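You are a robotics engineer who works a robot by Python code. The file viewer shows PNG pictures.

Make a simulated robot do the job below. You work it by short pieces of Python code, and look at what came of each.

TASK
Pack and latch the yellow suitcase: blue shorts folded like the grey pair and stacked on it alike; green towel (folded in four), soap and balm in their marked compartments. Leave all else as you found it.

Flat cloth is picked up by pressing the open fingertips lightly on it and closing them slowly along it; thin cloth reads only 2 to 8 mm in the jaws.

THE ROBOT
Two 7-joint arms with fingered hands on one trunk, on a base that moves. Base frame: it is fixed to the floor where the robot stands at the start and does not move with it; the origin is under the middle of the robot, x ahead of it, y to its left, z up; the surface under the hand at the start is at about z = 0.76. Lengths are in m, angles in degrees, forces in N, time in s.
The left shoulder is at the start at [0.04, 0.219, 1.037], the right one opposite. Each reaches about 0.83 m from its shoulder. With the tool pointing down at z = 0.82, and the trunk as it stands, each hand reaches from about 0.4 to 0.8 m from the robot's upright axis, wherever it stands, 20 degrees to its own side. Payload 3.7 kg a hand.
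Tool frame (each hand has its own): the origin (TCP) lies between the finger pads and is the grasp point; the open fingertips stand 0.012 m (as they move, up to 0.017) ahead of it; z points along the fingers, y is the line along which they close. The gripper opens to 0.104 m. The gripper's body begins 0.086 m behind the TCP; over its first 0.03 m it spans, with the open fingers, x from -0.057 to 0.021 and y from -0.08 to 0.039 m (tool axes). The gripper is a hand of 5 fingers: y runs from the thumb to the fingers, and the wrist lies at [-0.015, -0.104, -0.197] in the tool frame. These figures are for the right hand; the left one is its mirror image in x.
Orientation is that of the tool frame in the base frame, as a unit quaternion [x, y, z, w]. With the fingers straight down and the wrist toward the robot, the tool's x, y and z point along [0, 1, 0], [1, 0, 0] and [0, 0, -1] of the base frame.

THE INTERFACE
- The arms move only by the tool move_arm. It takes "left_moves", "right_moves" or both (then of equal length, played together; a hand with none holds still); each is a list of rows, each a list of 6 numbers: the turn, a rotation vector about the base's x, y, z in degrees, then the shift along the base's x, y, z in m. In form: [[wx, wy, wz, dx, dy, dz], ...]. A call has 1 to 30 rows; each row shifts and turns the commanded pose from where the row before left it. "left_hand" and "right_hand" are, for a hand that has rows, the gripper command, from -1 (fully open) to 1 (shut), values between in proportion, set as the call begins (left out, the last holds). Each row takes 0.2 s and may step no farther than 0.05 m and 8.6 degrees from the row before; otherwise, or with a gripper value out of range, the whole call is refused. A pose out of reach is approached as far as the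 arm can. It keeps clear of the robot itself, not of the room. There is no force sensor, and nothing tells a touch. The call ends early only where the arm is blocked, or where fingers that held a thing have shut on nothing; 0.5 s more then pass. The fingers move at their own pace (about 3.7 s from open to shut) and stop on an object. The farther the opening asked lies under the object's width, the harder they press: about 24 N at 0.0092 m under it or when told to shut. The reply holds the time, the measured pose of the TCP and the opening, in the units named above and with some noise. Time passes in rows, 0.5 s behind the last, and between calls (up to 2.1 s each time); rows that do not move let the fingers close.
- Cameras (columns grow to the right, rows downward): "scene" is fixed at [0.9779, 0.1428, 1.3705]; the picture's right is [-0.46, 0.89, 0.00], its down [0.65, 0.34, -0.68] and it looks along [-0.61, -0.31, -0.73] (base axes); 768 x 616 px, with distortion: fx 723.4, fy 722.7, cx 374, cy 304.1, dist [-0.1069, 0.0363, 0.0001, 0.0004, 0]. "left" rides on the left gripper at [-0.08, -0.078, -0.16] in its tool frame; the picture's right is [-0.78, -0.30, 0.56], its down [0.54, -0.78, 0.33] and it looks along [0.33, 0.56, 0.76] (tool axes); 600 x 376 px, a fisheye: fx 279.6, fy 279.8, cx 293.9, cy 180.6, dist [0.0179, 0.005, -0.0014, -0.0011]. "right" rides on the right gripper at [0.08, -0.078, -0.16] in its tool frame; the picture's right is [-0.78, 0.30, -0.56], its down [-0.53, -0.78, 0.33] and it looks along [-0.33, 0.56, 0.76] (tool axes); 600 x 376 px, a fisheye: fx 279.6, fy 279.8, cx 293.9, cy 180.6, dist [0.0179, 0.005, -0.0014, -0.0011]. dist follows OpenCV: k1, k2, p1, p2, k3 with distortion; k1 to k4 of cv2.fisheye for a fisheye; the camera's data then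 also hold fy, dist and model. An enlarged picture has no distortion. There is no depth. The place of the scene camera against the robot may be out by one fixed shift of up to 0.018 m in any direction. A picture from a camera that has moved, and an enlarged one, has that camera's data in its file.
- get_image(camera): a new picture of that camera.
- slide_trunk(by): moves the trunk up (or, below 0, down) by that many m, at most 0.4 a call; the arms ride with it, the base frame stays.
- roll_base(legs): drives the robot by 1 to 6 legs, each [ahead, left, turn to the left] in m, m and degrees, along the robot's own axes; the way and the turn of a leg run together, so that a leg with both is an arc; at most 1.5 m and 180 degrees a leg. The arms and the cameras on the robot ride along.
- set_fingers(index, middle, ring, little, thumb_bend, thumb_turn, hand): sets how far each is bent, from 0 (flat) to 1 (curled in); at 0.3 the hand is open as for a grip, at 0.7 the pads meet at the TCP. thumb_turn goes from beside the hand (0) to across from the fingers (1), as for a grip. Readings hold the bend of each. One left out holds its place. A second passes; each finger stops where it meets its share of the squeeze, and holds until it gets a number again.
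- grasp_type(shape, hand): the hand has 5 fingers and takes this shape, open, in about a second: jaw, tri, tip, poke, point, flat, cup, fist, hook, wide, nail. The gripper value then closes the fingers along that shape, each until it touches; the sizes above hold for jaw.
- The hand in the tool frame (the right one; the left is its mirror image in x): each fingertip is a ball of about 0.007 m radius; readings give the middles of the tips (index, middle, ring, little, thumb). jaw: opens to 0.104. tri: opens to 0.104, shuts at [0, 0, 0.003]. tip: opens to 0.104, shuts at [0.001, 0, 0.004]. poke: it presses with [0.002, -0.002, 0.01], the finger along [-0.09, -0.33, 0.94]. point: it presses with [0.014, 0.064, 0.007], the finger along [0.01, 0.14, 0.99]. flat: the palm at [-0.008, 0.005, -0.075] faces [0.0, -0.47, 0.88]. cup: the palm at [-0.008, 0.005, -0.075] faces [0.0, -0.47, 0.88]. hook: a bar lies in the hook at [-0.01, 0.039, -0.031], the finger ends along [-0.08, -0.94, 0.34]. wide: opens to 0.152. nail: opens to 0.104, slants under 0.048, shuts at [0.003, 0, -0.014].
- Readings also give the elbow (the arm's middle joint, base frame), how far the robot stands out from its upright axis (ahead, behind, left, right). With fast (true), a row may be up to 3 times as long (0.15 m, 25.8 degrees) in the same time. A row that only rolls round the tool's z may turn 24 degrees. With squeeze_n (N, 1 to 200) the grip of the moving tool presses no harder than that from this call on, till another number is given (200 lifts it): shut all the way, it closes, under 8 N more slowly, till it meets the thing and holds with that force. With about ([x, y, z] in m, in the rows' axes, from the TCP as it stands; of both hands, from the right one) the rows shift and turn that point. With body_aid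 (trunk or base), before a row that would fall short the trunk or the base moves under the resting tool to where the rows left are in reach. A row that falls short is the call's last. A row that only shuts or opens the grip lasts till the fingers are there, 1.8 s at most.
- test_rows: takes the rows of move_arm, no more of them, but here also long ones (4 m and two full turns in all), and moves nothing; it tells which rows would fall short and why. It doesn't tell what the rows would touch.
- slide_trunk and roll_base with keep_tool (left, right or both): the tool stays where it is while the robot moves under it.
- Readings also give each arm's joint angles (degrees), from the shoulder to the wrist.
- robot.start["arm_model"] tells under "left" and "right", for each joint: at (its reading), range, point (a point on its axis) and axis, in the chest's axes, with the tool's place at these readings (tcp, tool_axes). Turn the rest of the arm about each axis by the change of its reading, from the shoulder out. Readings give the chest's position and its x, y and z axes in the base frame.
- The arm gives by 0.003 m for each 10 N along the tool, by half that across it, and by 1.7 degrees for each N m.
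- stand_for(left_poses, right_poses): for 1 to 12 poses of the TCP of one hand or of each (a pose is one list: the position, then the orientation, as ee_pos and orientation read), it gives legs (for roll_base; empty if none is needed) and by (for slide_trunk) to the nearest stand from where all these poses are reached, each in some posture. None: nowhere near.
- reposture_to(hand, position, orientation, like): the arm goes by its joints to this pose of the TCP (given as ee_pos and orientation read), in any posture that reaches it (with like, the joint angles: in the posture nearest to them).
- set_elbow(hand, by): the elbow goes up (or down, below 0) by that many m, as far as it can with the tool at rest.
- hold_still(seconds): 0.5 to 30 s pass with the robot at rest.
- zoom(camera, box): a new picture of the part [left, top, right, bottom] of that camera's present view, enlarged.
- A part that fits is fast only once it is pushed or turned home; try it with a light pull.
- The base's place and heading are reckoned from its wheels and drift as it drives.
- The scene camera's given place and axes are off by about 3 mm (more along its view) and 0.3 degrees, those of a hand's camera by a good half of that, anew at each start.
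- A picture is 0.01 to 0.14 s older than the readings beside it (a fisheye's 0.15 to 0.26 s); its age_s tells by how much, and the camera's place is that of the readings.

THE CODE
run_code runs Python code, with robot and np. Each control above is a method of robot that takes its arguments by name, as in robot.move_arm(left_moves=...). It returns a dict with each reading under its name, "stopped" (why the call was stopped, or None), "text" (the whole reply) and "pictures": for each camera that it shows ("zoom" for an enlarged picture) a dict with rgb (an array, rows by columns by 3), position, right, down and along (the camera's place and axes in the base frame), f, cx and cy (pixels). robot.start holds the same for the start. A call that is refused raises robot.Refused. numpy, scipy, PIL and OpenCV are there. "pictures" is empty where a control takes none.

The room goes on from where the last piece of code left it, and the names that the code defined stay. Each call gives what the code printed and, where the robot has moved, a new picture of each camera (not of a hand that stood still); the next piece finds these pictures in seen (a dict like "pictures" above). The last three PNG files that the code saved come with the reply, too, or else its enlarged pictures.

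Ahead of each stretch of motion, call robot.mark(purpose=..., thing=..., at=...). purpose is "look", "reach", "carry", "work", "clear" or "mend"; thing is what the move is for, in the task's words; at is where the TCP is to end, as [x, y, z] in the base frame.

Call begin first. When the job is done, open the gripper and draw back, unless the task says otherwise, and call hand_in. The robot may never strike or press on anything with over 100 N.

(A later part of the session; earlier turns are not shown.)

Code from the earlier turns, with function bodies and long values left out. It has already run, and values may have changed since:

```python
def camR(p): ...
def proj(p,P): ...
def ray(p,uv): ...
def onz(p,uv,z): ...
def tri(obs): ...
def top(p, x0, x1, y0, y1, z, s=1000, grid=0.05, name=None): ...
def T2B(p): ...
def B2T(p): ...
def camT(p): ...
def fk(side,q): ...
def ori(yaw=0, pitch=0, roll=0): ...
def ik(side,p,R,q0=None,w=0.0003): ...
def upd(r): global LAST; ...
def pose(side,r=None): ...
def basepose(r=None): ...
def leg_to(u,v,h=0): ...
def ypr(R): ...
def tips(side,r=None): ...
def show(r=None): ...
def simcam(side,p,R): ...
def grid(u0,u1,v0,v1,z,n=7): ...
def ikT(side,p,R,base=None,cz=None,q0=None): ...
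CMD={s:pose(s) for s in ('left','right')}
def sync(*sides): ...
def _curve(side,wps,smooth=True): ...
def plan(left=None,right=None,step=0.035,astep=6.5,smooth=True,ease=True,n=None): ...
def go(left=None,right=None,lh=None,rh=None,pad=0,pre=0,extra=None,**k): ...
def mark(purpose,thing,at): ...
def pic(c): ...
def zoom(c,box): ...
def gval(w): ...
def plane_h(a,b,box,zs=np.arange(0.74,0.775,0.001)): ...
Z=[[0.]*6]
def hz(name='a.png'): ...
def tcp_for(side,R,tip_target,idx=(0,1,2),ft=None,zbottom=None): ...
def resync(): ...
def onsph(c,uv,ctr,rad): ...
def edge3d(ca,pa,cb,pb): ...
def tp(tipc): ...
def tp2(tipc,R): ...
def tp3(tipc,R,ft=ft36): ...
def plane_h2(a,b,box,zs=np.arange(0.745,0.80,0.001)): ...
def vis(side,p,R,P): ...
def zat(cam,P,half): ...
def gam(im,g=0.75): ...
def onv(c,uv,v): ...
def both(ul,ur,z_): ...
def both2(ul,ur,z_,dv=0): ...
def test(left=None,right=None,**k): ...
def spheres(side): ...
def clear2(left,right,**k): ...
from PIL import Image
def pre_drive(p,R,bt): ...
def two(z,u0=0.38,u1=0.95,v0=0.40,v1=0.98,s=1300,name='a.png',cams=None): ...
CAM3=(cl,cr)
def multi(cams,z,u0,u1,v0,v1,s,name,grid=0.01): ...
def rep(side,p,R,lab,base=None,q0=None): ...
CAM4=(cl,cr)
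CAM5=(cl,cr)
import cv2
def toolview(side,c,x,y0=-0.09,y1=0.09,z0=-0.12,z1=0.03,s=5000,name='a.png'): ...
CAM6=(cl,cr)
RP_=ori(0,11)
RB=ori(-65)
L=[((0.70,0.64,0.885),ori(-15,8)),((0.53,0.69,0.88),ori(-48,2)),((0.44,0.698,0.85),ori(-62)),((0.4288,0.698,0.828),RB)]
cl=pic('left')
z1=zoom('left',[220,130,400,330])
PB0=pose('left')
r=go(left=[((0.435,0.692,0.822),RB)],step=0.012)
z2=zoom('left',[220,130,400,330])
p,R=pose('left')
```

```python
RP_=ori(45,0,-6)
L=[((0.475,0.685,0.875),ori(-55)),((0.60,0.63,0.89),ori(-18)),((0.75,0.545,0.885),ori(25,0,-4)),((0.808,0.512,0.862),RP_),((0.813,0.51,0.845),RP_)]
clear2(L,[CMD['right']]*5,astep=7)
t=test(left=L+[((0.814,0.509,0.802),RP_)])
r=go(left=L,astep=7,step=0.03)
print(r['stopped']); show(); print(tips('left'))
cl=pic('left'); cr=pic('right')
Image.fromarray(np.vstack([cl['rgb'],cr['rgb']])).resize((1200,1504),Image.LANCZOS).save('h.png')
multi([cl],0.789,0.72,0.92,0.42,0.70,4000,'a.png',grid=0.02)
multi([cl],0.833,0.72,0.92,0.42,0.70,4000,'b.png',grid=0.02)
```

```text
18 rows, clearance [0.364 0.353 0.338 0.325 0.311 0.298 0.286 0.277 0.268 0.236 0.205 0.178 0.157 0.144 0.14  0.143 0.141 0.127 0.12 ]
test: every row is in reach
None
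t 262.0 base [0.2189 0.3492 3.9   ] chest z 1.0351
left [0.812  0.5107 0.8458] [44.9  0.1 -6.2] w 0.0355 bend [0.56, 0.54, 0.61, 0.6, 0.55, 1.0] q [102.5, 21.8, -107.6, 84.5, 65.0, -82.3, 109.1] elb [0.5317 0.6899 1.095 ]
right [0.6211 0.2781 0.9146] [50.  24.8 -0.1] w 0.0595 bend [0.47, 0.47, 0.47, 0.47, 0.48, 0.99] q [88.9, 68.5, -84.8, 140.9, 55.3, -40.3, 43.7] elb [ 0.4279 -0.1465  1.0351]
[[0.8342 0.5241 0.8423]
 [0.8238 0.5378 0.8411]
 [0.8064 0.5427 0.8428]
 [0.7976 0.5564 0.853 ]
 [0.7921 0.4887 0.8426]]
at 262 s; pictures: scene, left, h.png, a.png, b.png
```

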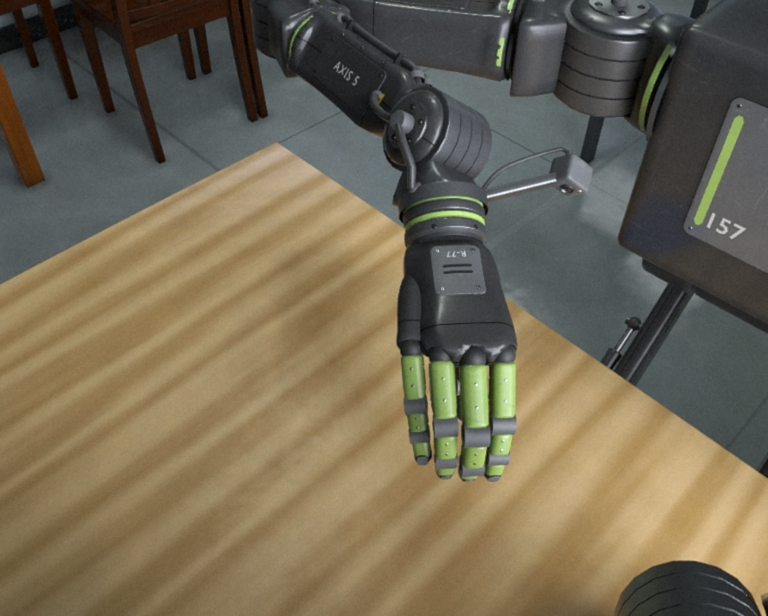

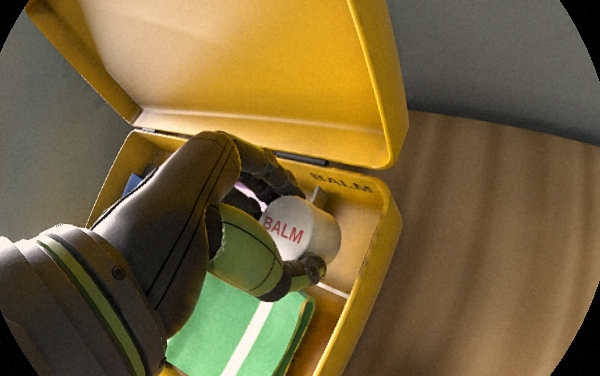

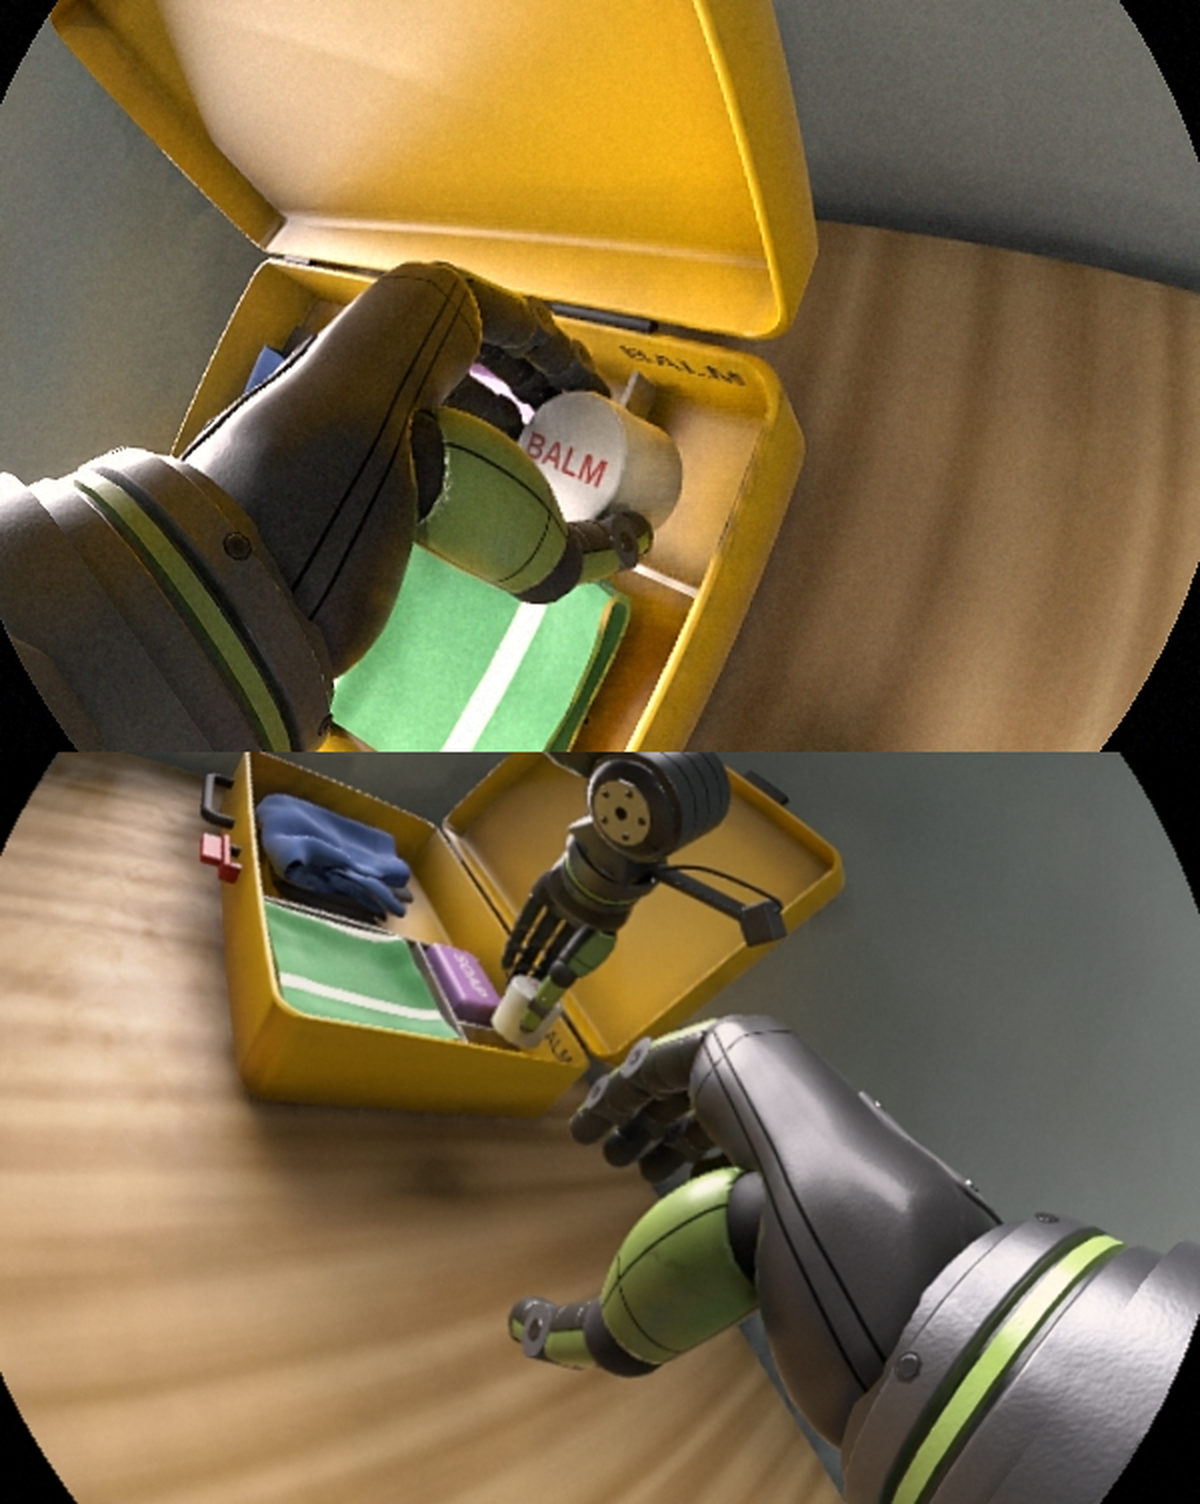

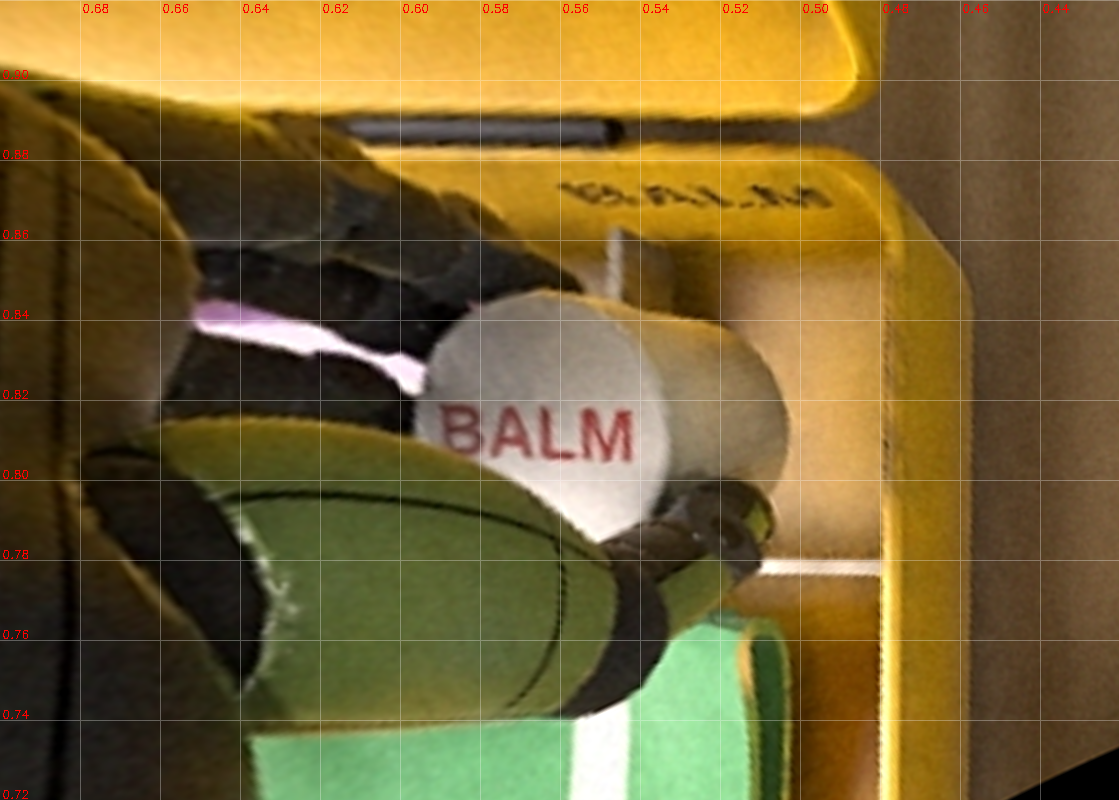

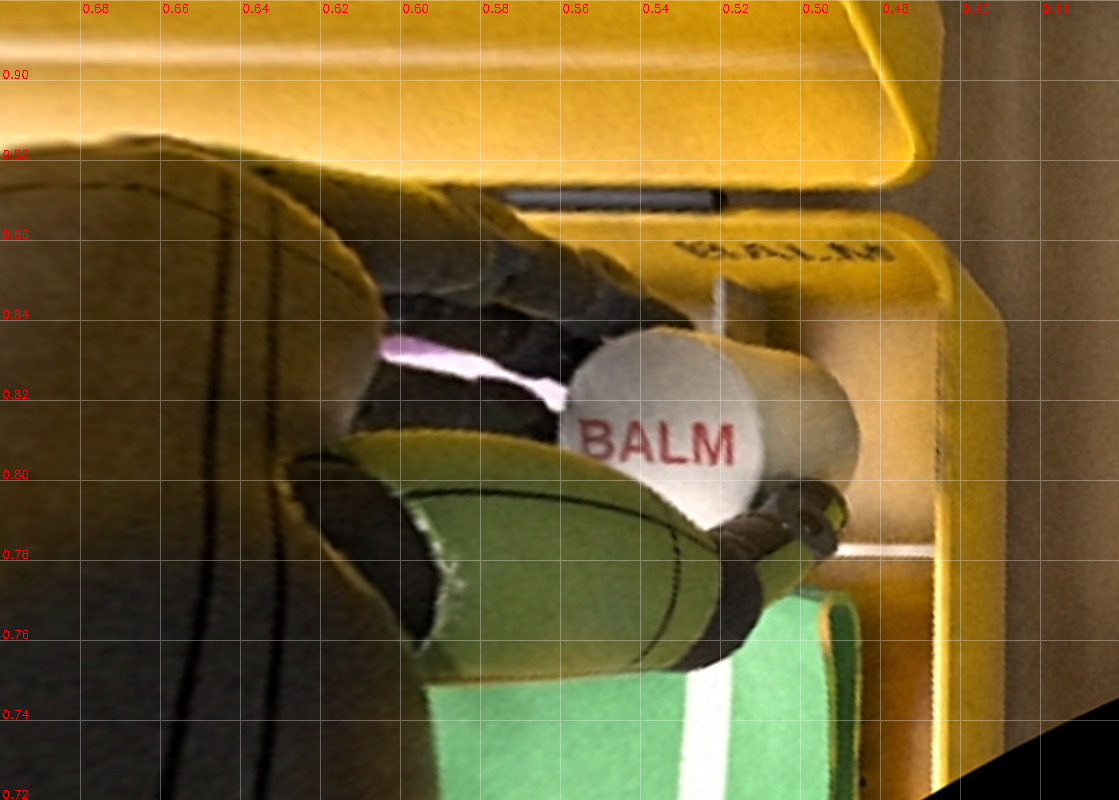

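```python
CAM7=(cl,cr)
r=go(left=[((0.8135,0.5097,0.82),RP_),((0.8137,0.5095,0.8002),RP_)],step=0.011)
print(r['stopped']); show()
z1=zoom('left',[210,130,430,350])
mark('clear','balm',(0.80,0.515,0.875))
r=go(left=[((0.812,0.511,0.825),RP_),((0.80,0.517,0.875),RP_)],lh=gval(0.055),pre=5,step=0.02)
print(r['stopped']); show()
z2=zoom('left',[210,130,430,350]); z3=zoom('right',[190,60,310,180])
Image.fromarray(np.hstack([z1['rgb'],z2['rgb'],z3['rgb']])).save('z.png')
```

```text
None
t 263.5 base [0.2189 0.3492 3.9   ] chest z 1.0349
left [0.8128 0.5103 0.8005] [44.9  0.  -6.1] w 0.0355 bend [0.56, 0.54, 0.61, 0.6, 0.55, 1.0] q [98.5, 20.8, -110.3, 83.6, 61.9, -79.0, 112.2] elb [0.5365 0.6856 1.074 ]
right [0.6211 0.2781 0.9146] [50.  24.8 -0.1] w 0.0595 bend [0.47, 0.47, 0.47, 0.47, 0.48, 0.99] q [89.0, 68.5, -84.8, 140.9, 55.3, -40.3, 43.7] elb [ 0.4279 -0.1465  1.0351]
None
t 266.6 base [0.2189 0.3492 3.9   ] chest z 1.0358
left [0.7982 0.5174 0.876 ] [44.9  0.  -6.1] w 0.0558 bend [0.48, 0.48, 0.48, 0.49, 0.49, 1.0] q [106.1, 24.2, -106.8, 88.3, 67.5, -84.8, 108.6] elb [0.5214 0.7014 1.1129]
right [0.6211 0.2781 0.9145] [49.8 24.8  0.1] w 0.0595 bend [0.47, 0.47, 0.47, 0.47, 0.48, 0.99] q [88.8, 68.5, -84.9, 140.9, 55.1, -40.2, 43.7] elb [ 0.4279 -0.1465  1.0351]
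at 267 s; pictures: scene, left, z.png
```

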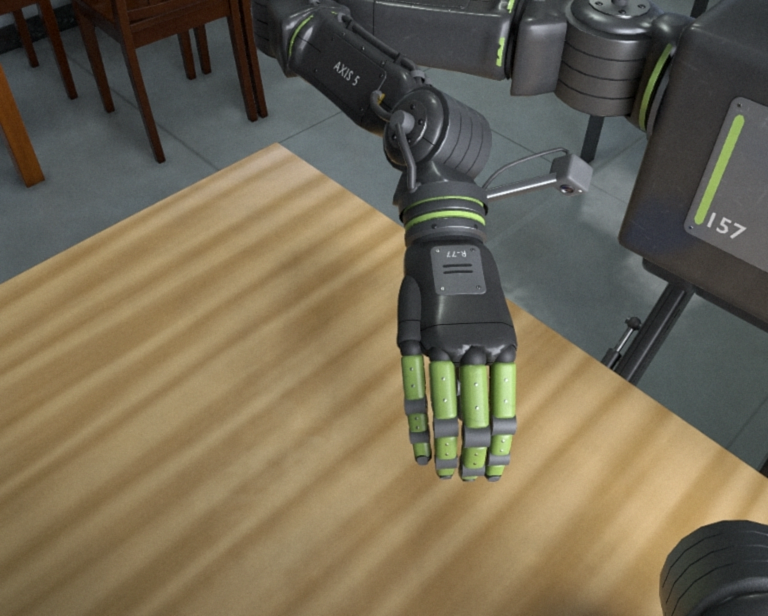

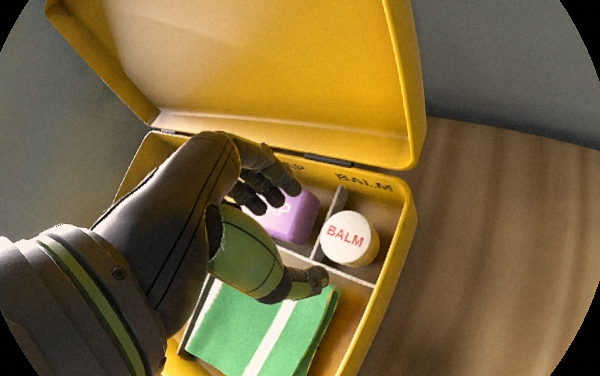

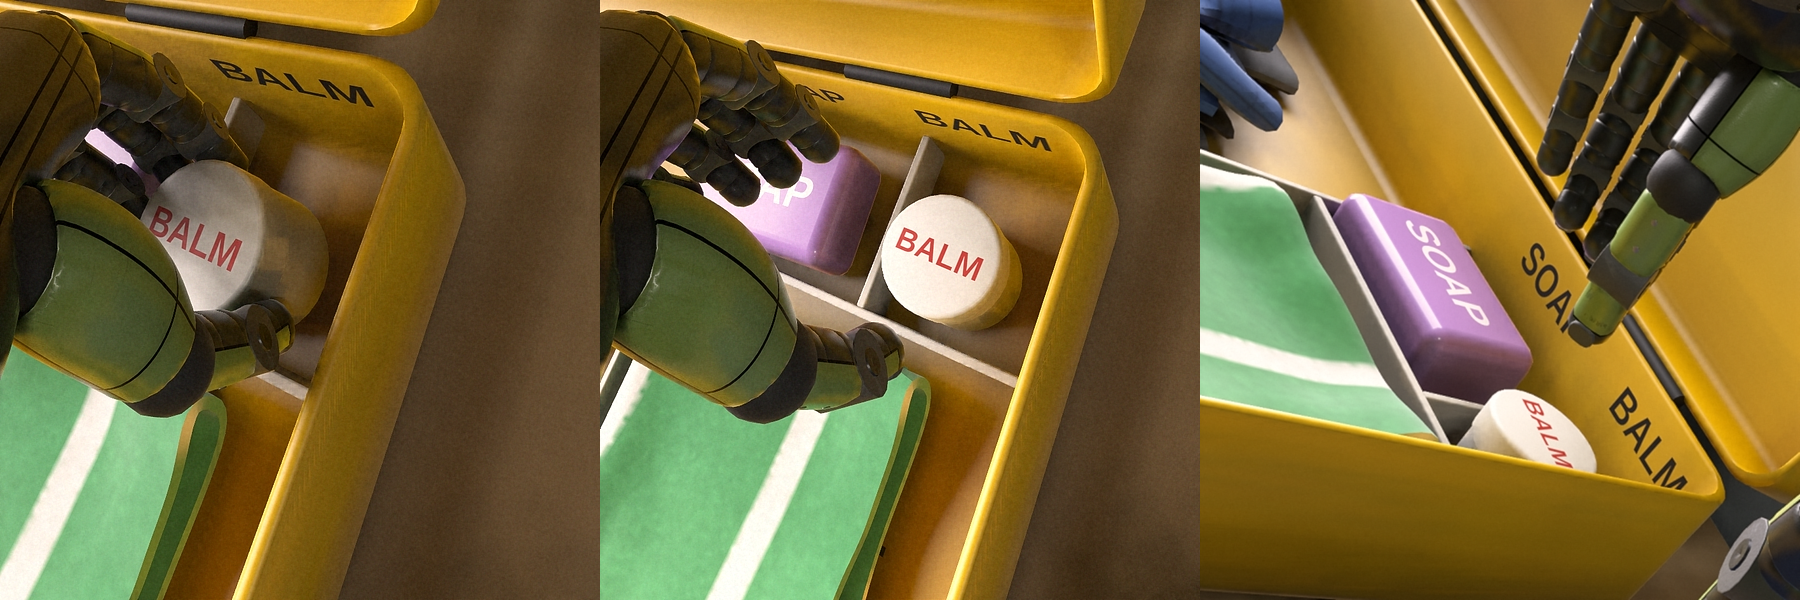

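```python
cl=pic('left'); cr=pic('right'); CAM8=(cl,cr)
z1=zoom('right',[110,0,230,120]); z2=zoom('right',[350,0,440,90]); z3=zoom('left',[300,0,480,180])
Image.fromarray(np.hstack([gam(z1['rgb'],0.8),gam(z2['rgb'],0.7),z3['rgb']])).save('z.png')
def sideview(c,v,u0=0.8,u1=1.05,z0=0.78,z1=1.18,s=2400,g=0.02):
    us=np.arange(u0,u1,1/s); zz=np.arange(z1,z0,-1/s); U,Zz=np.meshgrid(us,zz)
    P=np.stack([U.ravel(),np.full(U.size,v),Zz.ravel()],1)
    uv=proj(c,P).reshape(len(zz),len(us),2).astype(np.float32)
    im=gam(cv2.remap(c['rgb'],uv[...,0],uv[...,1],cv2.INTER_CUBIC),0.8).copy(); ov=im.copy()
    for u in np.arange(np.ceil(u0/g)*g,u1,g):
        X=int((u-u0)*s); cv2.line(ov,(X,0),(X,im.shape[0]),(230,230,230),1); cv2.putText(im,'%.2f'%u,(X+2,12),0,0.4,(255,0,0),1); cv2.putText(ov,'%.2f'%u,(X+2,12),0,0.4,(255,0,0),1)
    for z in np.arange(np.ceil(z0/g)*g,z1,g):
        X=int((z1-z)*s); cv2.line(ov,(0,X),(im.shape[1],X),(230,230,230),1); cv2.putText(im,'%.2f'%z,(2,X-2),0,0.4,(255,0,0),1); cv2.putText(ov,'%.2f'%z,(2,X-2),0,0.4,(255,0,0),1)
    return cv2.addWeighted(im,0.6,ov,0.4,0)
Image.fromarray(np.hstack([sideview(CAM4[1],0.456),sideview(cl,0.463),sideview(CAM7[0],0.463)])).save('a.png')
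ZTAB=z2
```

```text
at 267 s; pictures: z.png, a.png
```

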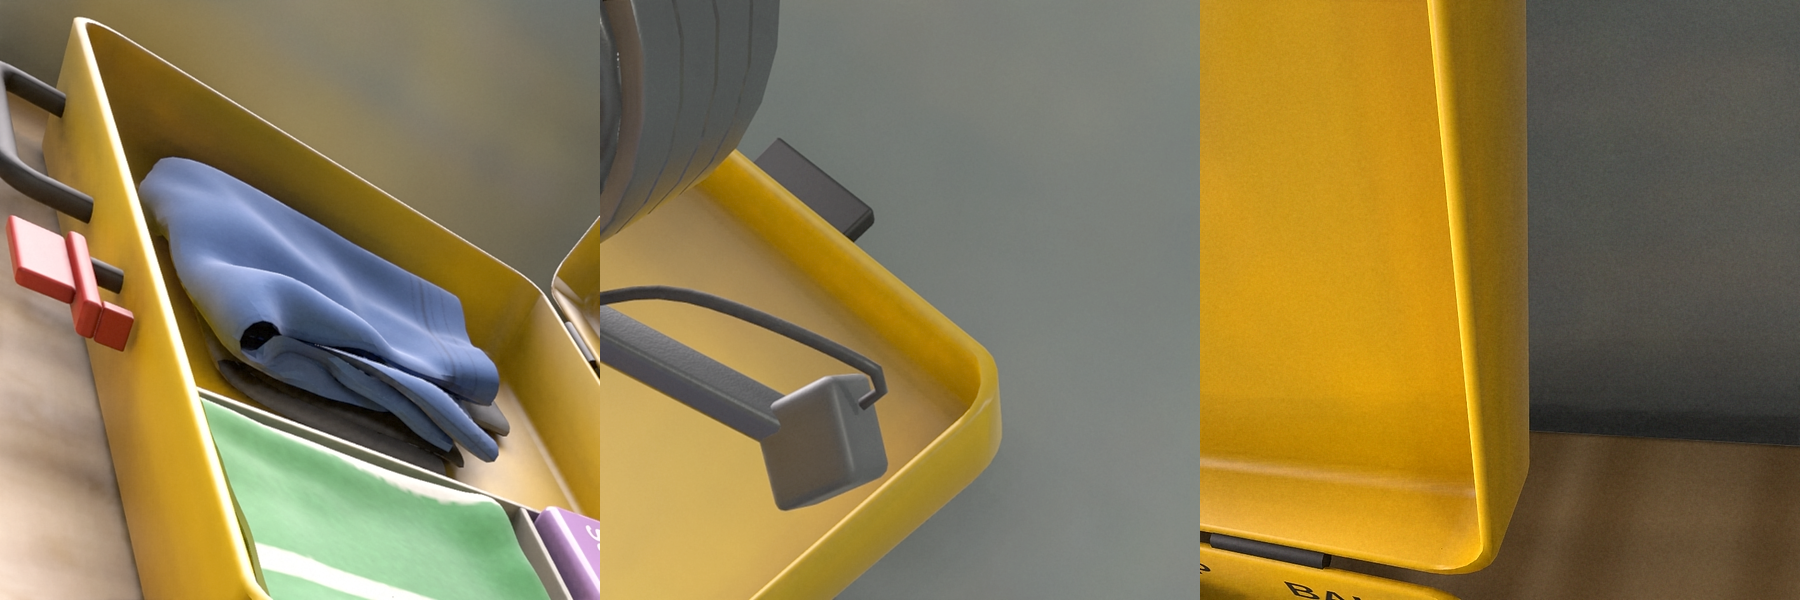

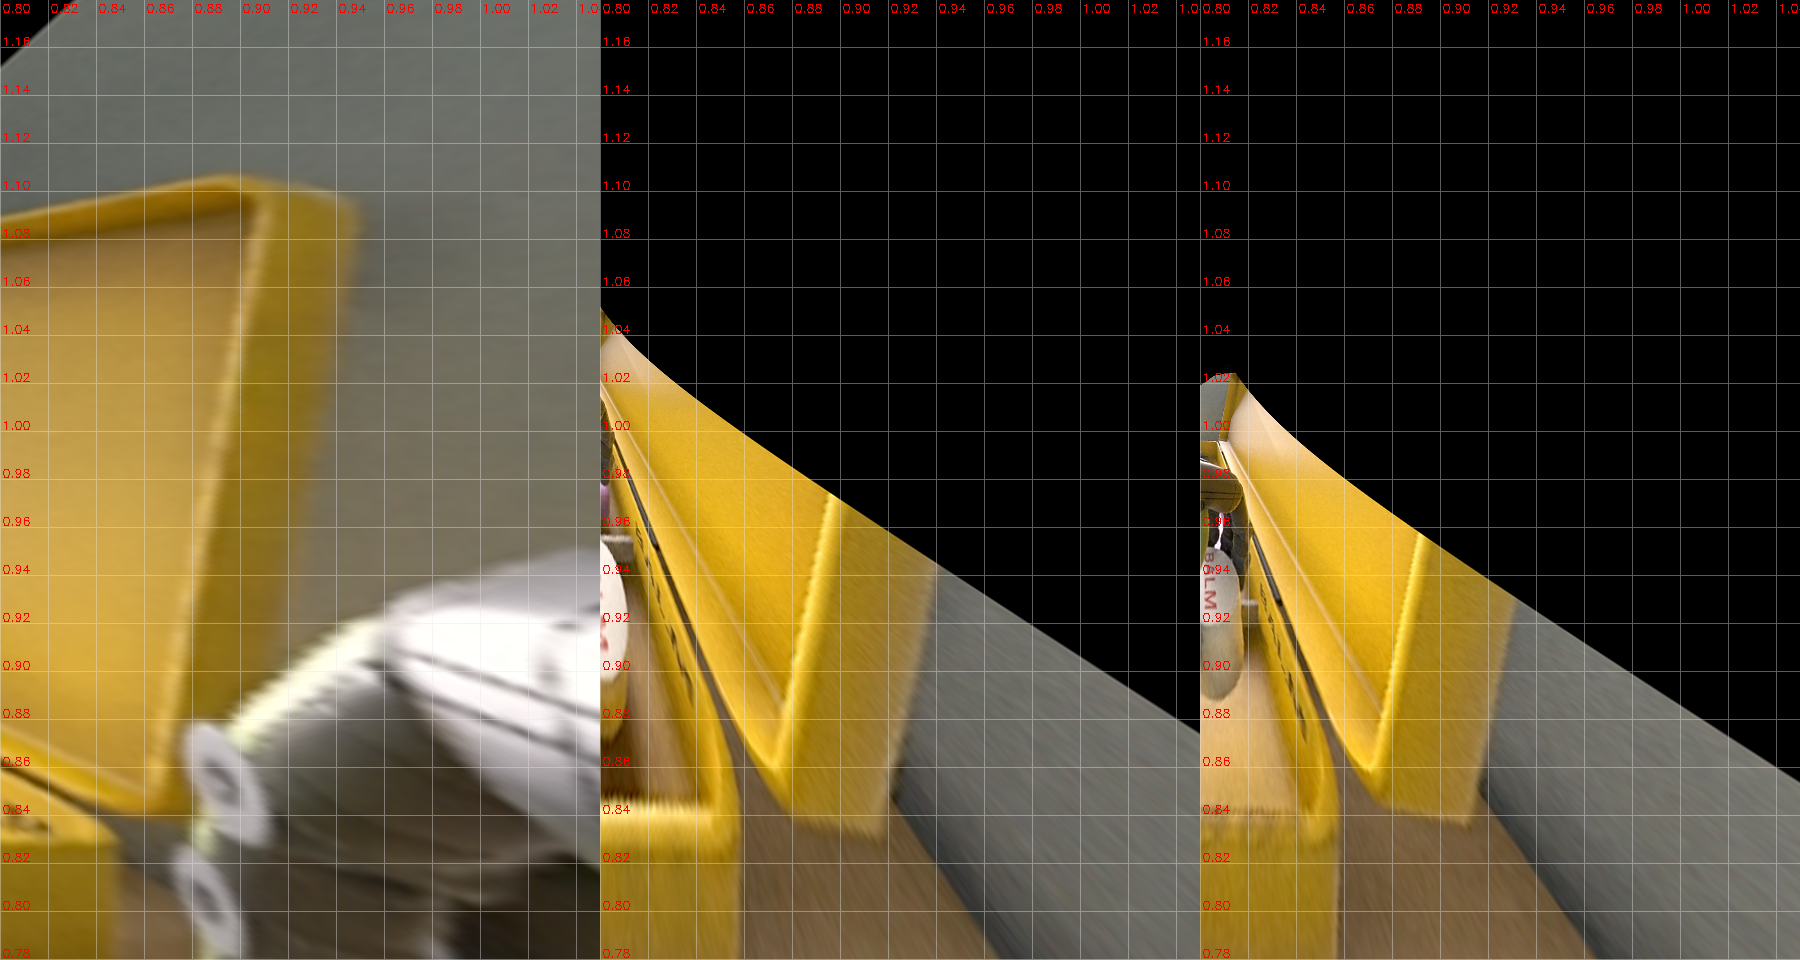

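```python
H=np.array([0.8705,0.833]); AL=np.radians(100.3)
def lidco(P,al=AL,H=H):
    d=np.array([P[0],P[2]])-H; er=np.array([-np.cos(al),np.sin(al)]); en=np.array([np.sin(al),np.cos(al)])
    return np.round([d@er,d@en,P[1]],4)
c=ZTAB; o=np.array(c['position'])
for name,uv in (('tabL',(179,138)),('tabR',(273,211)),('tabRb',(251,240)),('tabR2',(274,222)),('rim',(250,243))):
    r_=ray(c,uv); out=[]
    for v in np.arange(0.64,0.76,0.01):
        t=(v-o[1])/r_[1]; out.append(lidco(o+t*r_))
    print(name); print(np.array(out).T)
# latch from two left/right views
```

```text
tabL
[[0.3125 0.3171 0.3218 0.3265 0.3311 0.3358 0.3404 0.3451 0.3498 0.3544 0.3591 0.3637]
 [0.0406 0.0519 0.0631 0.0744 0.0857 0.0969 0.1082 0.1195 0.1307 0.142  0.1533 0.1646]
 [0.64   0.65   0.66   0.67   0.68   0.69   0.7    0.71   0.72   0.73   0.74   0.75  ]]
tabR
[[0.3459 0.3514 0.3568 0.3623 0.3678 0.3732 0.3787 0.3842 0.3896 0.3951 0.4005 0.406 ]
 [0.1212 0.1344 0.1476 0.1608 0.174  0.1872 0.2004 0.2136 0.2268 0.24   0.2533 0.2665]
 [0.64   0.65   0.66   0.67   0.68   0.69   0.7    0.71   0.72   0.73   0.74   0.75  ]]
tabRb
[[0.333  0.3382 0.3433 0.3485 0.3536 0.3588 0.3639 0.3691 0.3743 0.3794 0.3846 0.3897]
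 [0.1258 0.1391 0.1524 0.1657 0.179  0.1924 0.2057 0.219  0.2323 0.2456 0.259  0.2723]
 [0.64   0.65   0.66   0.67   0.68   0.69   0.7    0.71   0.72   0.73   0.74   0.75  ]]
tabR2
[[0.3454 0.3509 0.3563 0.3618 0.3672 0.3727 0.3781 0.3836 0.389  0.3945 0.3999 0.4054]
 [0.1279 0.1412 0.1546 0.168  0.1813 0.1947 0.2081 0.2214 0.2348 0.2482 0.2616 0.2749]
 [0.64   0.65   0.66   0.67   0.68   0.69   0.7    0.71   0.72   0.73   0.74   0.75  ]]
rim
[[0.3323 0.3374 0.3425 0.3477 0.3528 0.3579 0.3631 0.3682 0.3733 0.3785 0.3836 0.3887]
 [0.1269 0.1403 0.1536 0.167  0.1803 0.1937 0.207  0.2204 0.2337 0.2471 0.2604 0.2738]
 [0.64   0.65   0.66   0.67   0.68   0.69   0.7    0.71   0.72   0.73   0.74   0.75  ]]
at 267 s; pictures: none, as the robot has not moved
```

```python
multi([zl_ for zl_ in (CAM3[1],CAM5[0],CAM3[0])],0.815,0.52,0.60,0.63,0.75,4500,'a.png',grid=0.01)
def frontview(c,u,v0=0.62,v1=0.76,z0=0.76,z1=0.88,s=4200,g=0.01):
    vs=np.arange(v1,v0,-1/s); zz=np.arange(z1,z0,-1/s); V,Zz=np.meshgrid(vs,zz)
    P=np.stack([np.full(V.size,u),V.ravel(),Zz.ravel()],1)
    uv=proj(c,P).reshape(len(zz),len(vs),2).astype(np.float32)
    im=gam(cv2.remap(c['rgb'],uv[...,0],uv[...,1],cv2.INTER_CUBIC),0.8).copy(); ov=im.copy()
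    for v in np.arange(np.ceil(v0/g)*g,v1,g):
        X=int((v1-v)*s); cv2.line(ov,(X,0),(X,im.shape[0]),(230,230,230),1)
        for q in (im,ov): cv2.putText(q,'%.2f'%v,(X+2,12),0,0.4,(0,0,255),1)
    for z in np.arange(np.ceil(z0/g)*g,z1,g):
        X=int((z1-z)*s); cv2.line(ov,(0,X),(im.shape[1],X),(230,230,230),1)
        for q in (im,ov): cv2.putText(q,'%.2f'%z,(2,X-2),0,0.4,(0,0,255),1)
    return cv2.addWeighted(im,0.6,ov,0.4,0)
Image.fromarray(np.hstack([frontview(CAM5[0],0.583),frontview(CAM5[0],0.566),frontview(CAM5[0],0.546)])).save('b.png')
```

```text
at 267 s; pictures: a.png, b.png
```

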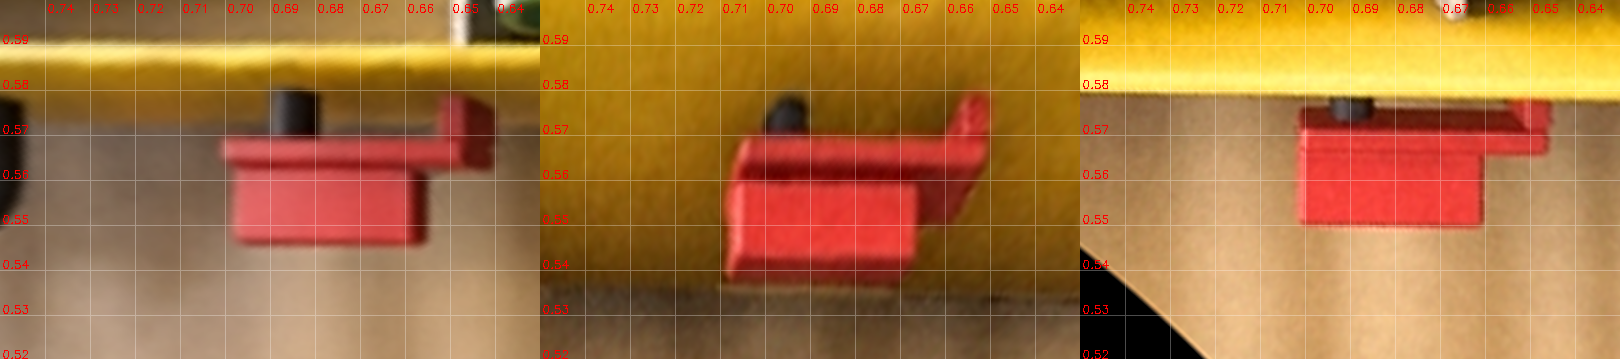

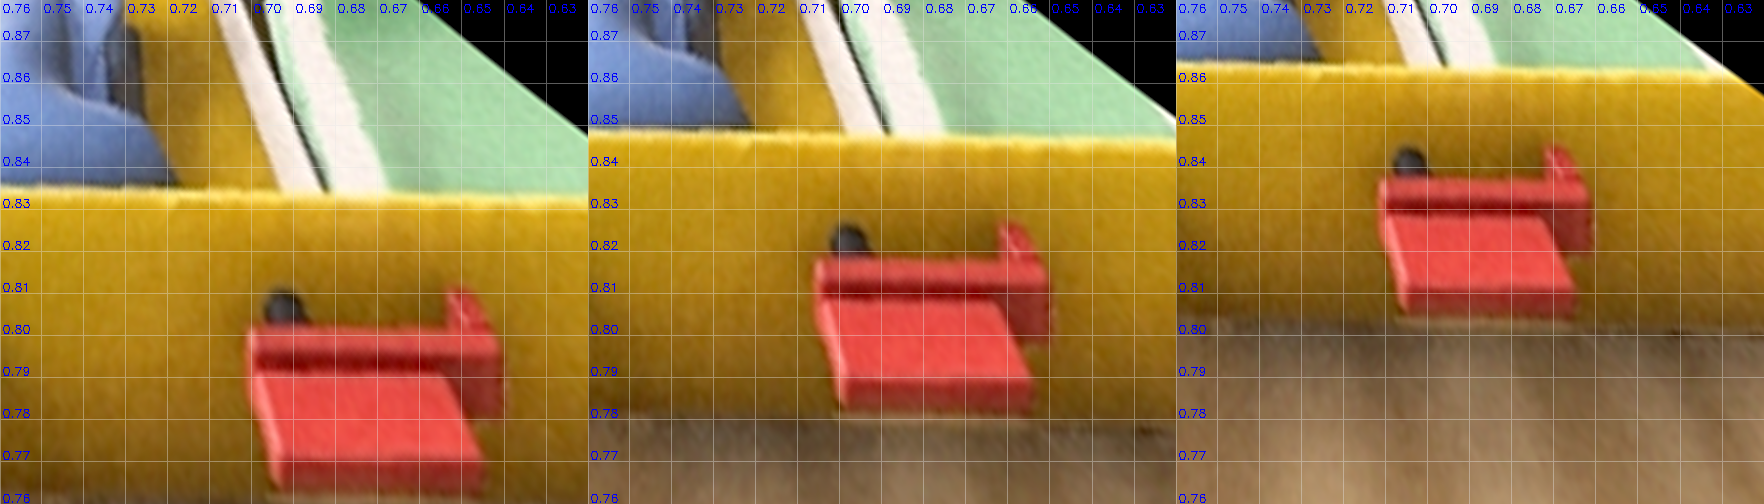

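```python
def onlid(c,uv,d,al=AL):
    o=np.array(c['position']); r_=ray(c,uv); n=np.array([np.sin(al),0,np.cos(al)]); p0=np.array([H[0],0,H[1]])+n*d
    return o+r_*((p0-o)@n)/(r_@n)
def lidview(c,d,v0=0.44,v1=0.80,r0=0.22,r1=0.33,s=4000,g=0.02,al=None):
    al=AL if al is None else al
    vs=np.arange(v1,v0,-1/s); rr=np.arange(r1,r0,-1/s); V,Rr=np.meshgrid(vs,rr)
    er=np.array([-np.cos(al),np.sin(al)]); en=np.array([np.sin(al),np.cos(al)])
    uz=H+Rr.ravel()[:,None]*er+d*en
    P=np.stack([uz[:,0],V.ravel(),uz[:,1]],1)
    uv=proj(c,P).reshape(len(rr),len(vs),2).astype(np.float32)
    im=gam(cv2.remap(c['rgb'],uv[...,0],uv[...,1],cv2.INTER_CUBIC),0.7).copy(); ov=im.copy()
    for v in np.arange(np.ceil(v0/g)*g,v1,g):
        X=int((v1-v)*s); cv2.line(ov,(X,0),(X,im.shape[0]),(230,230,230),1)
        for q in (im,ov): cv2.putText(q,'%.2f'%v,(X+2,12),0,0.4,(0,0,255),1)
    for z in np.arange(np.ceil(r0/g)*g,r1,g):
        X=int((r1-z)*s); cv2.line(ov,(0,X),(im.shape[1],X),(230,230,230),1)
        for q in (im,ov): cv2.putText(q,'%.2f'%z,(2,X-2),0,0.4,(0,0,255),1)
    return cv2.addWeighted(im,0.6,ov,0.4,0)
Image.fromarray(np.vstack([lidview(ZTAB,0.0),lidview(CAM4[1],0.0),lidview(CAM6[0],0.0)])).save('a.png')
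print([ (k,type(globals()[k]).__name__) for k in ('S0','S1','S2','S3','S4','S5','S6','S7','S8','V1','V2','V3','V4','V5','V6','V7','V8','V9')])
```

```text
[('S0', 'dict'), ('S1', 'dict'), ('S2', 'dict'), ('S3', 'dict'), ('S4', 'dict'), ('S5', 'dict'), ('S6', 'dict'), ('S7', 'dict'), ('S8', 'dict'), ('V1', 'dict'), ('V2', 'dict'), ('V3', 'dict'), ('V4', 'dict'), ('V5', 'dict'), ('V6', 'dict'), ('V7', 'dict'), ('V8', 'dict'), ('V9', 'dict')]
at 267 s; pictures: a.png
```

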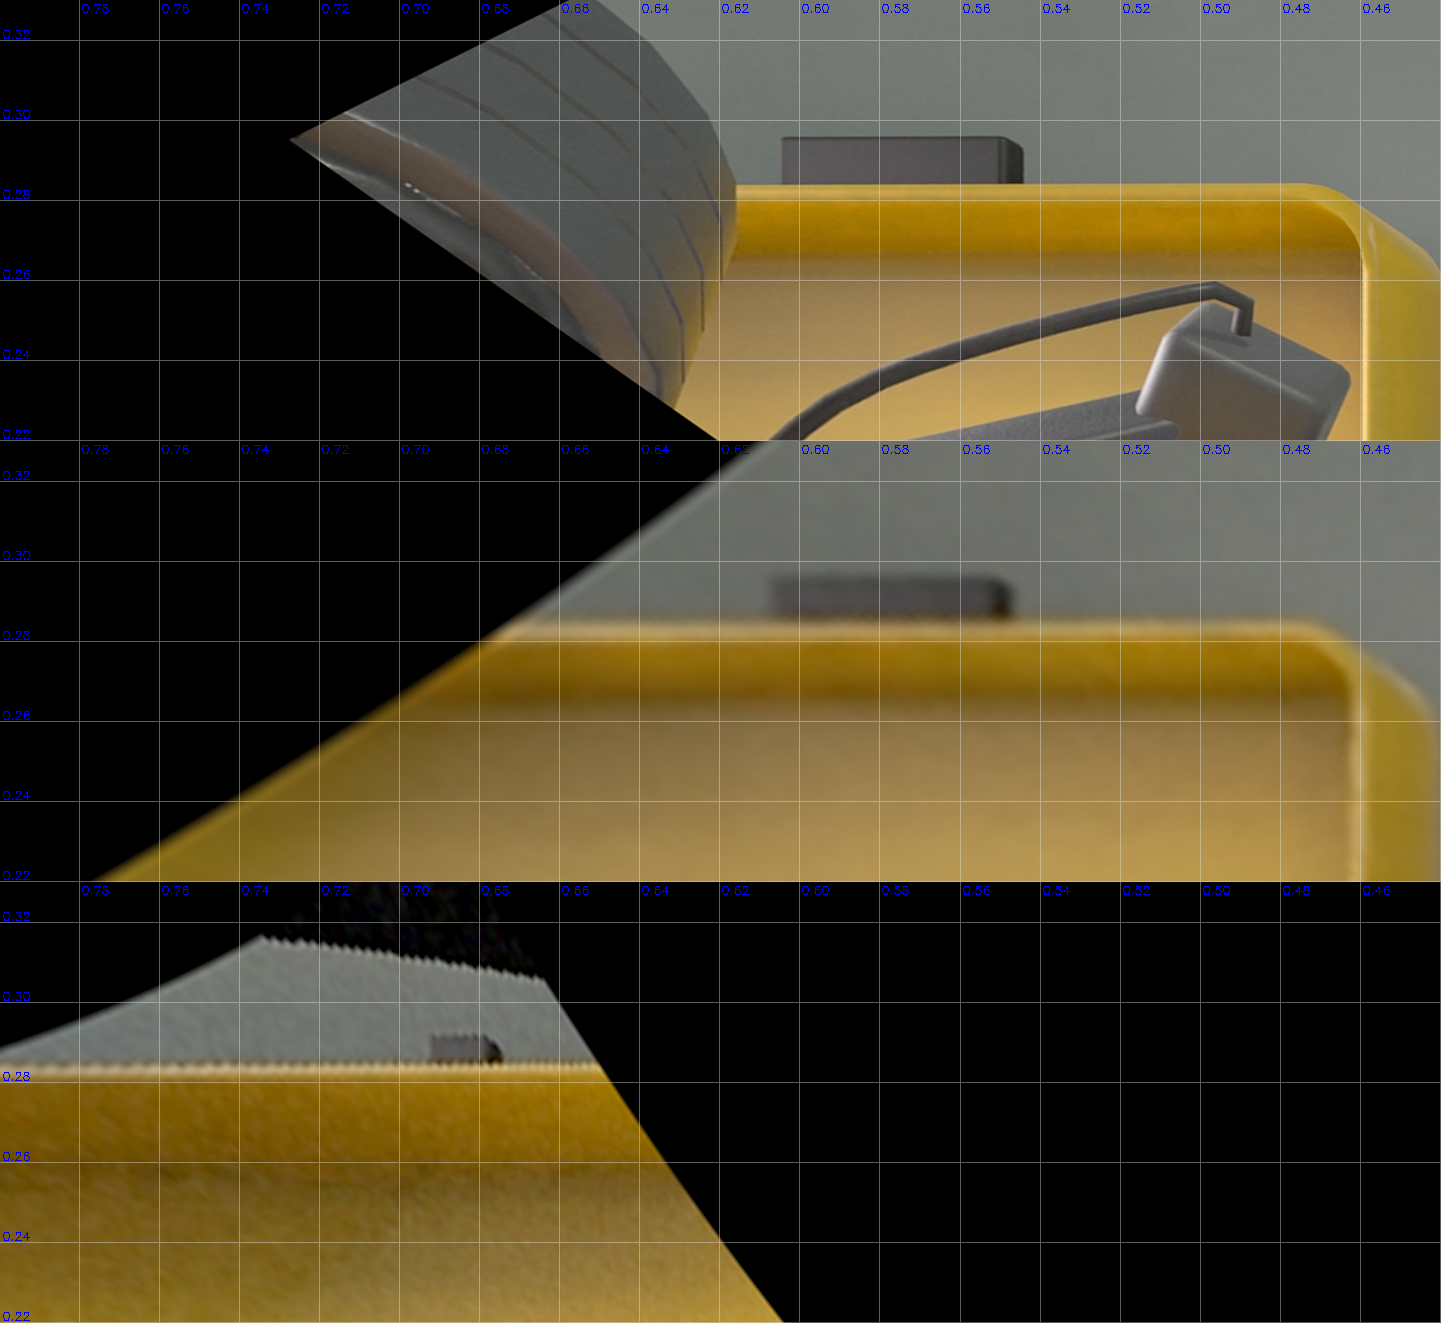

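```python
RT0=ori(0,25)
L=[((0.79,0.54,0.97),ori(30,8,-3)),((0.81,0.575,1.09),ori(12,18)),((0.86,0.595,1.158),ori(2,24)),((0.905,0.60,1.165),RT0)]
t=test(left=L+[((0.955,0.60,1.15),RT0),((0.955,0.60,1.125),RT0)])
for p,R in (((0.955,0.60,1.125),RT0),((0.955,0.60,1.125),ori(0,15)),((0.955,0.60,1.15),RT0)): rep('left',p,R,'tab')
mark('reach','suitcase lid',(0.955,0.60,1.125))
r=go(left=L,lh=gval(0.04),step=0.035)
print(r['stopped']); show(); print(tips('left'))
cl=pic('left'); cr=pic('right')
Image.fromarray(np.vstack([cl['rgb'],cr['rgb']])).resize((1200,1504),Image.LANCZOS).save('h.png')
```

```text
test: every row is in reach
tab left [113.  22. -92.  44.  78. -52.  24.] 0.0 0.0 elb [0.51 0.69 1.16] wr [0.78 0.61 1.26]
tab left [113.   4. -81.   8.  83. -62.  -0.] 0.0023 0.7 elb [0.53 0.59 1.17] wr [0.8  0.61 1.29]
tab left [115.  19. -90.  37.  80. -54.  19.] 0.0 0.0 elb [0.52 0.67 1.17] wr [0.78 0.61 1.28]
None
t 269.5 base [0.2189 0.3492 3.9   ] chest z 1.0345
left [0.903  0.6012 1.1654] [ 0.1 24.7 -0.1] w 0.0408 bend [0.55, 0.55, 0.54, 0.54, 0.55, 1.0] q [120.2, 29.6, -92.7, 58.7, 77.9, -58.7, 30.4] elb [0.4801 0.7253 1.178 ]
right [0.6209 0.2785 0.9147] [50.  24.8 -0.1] w 0.0595 bend [0.47, 0.47, 0.47, 0.47, 0.48, 0.99] q [89.0, 68.5, -84.8, 140.9, 55.4, -40.4, 43.7] elb [ 0.4279 -0.1465  1.0351]
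[[0.9285 0.5955 1.1727]
 [0.9291 0.6126 1.1723]
 [0.9289 0.6276 1.176 ]
 [0.9244 0.643  1.1889]
 [0.8789 0.6016 1.151 ]]
at 269 s; pictures: scene, left, h.png
```

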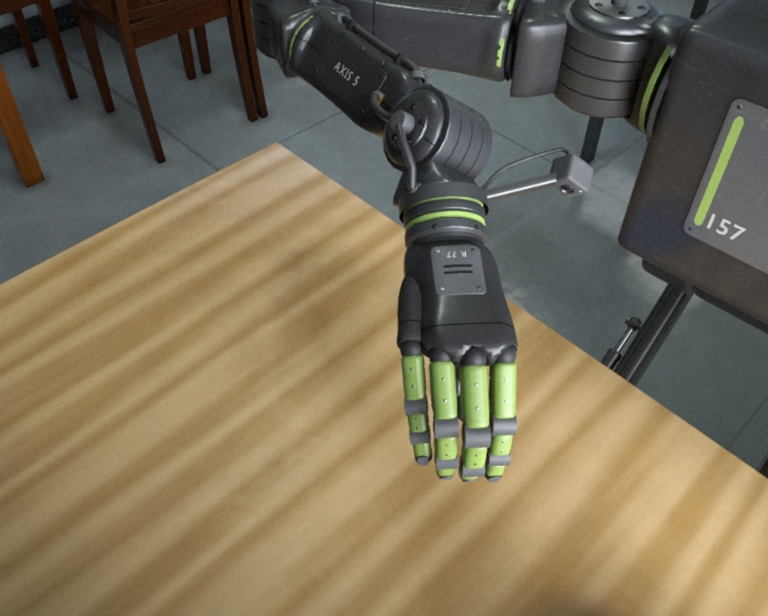

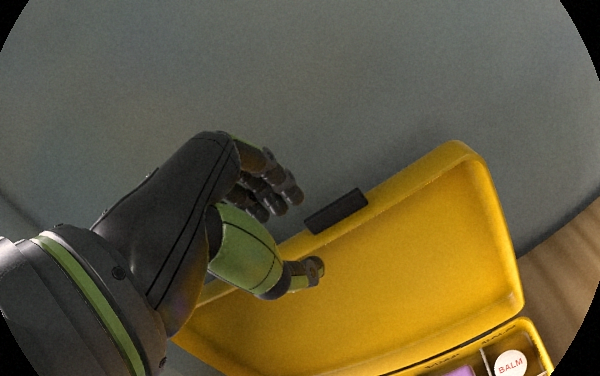

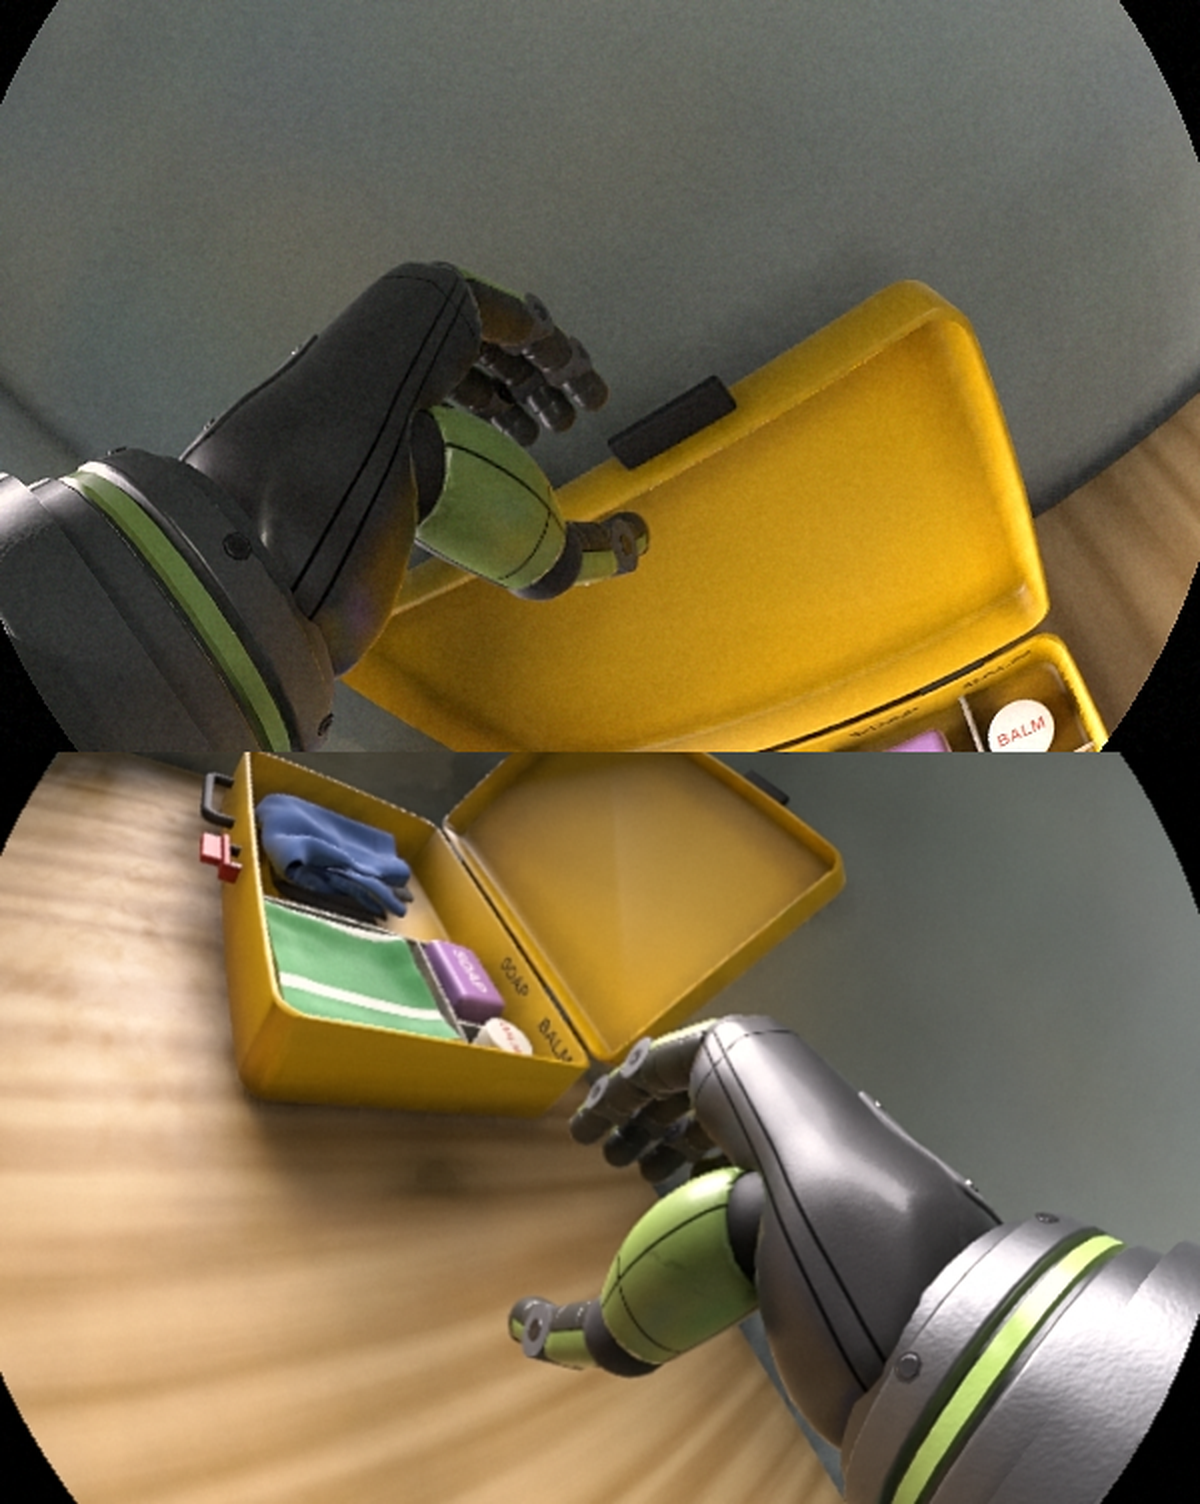

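```python
CAM9=(cl,cr)
zt=zoom('left',[285,160,385,260]); zc=zoom('left',[410,120,500,210]); zr=zoom('right',[350,0,440,90])
Image.fromarray(np.hstack([gam(zt['rgb'],0.5),gam(zc['rgb'],0.7),gam(zr['rgb'],0.6)])).save('z.png')
```

```text
at 269 s; pictures: z.png
```

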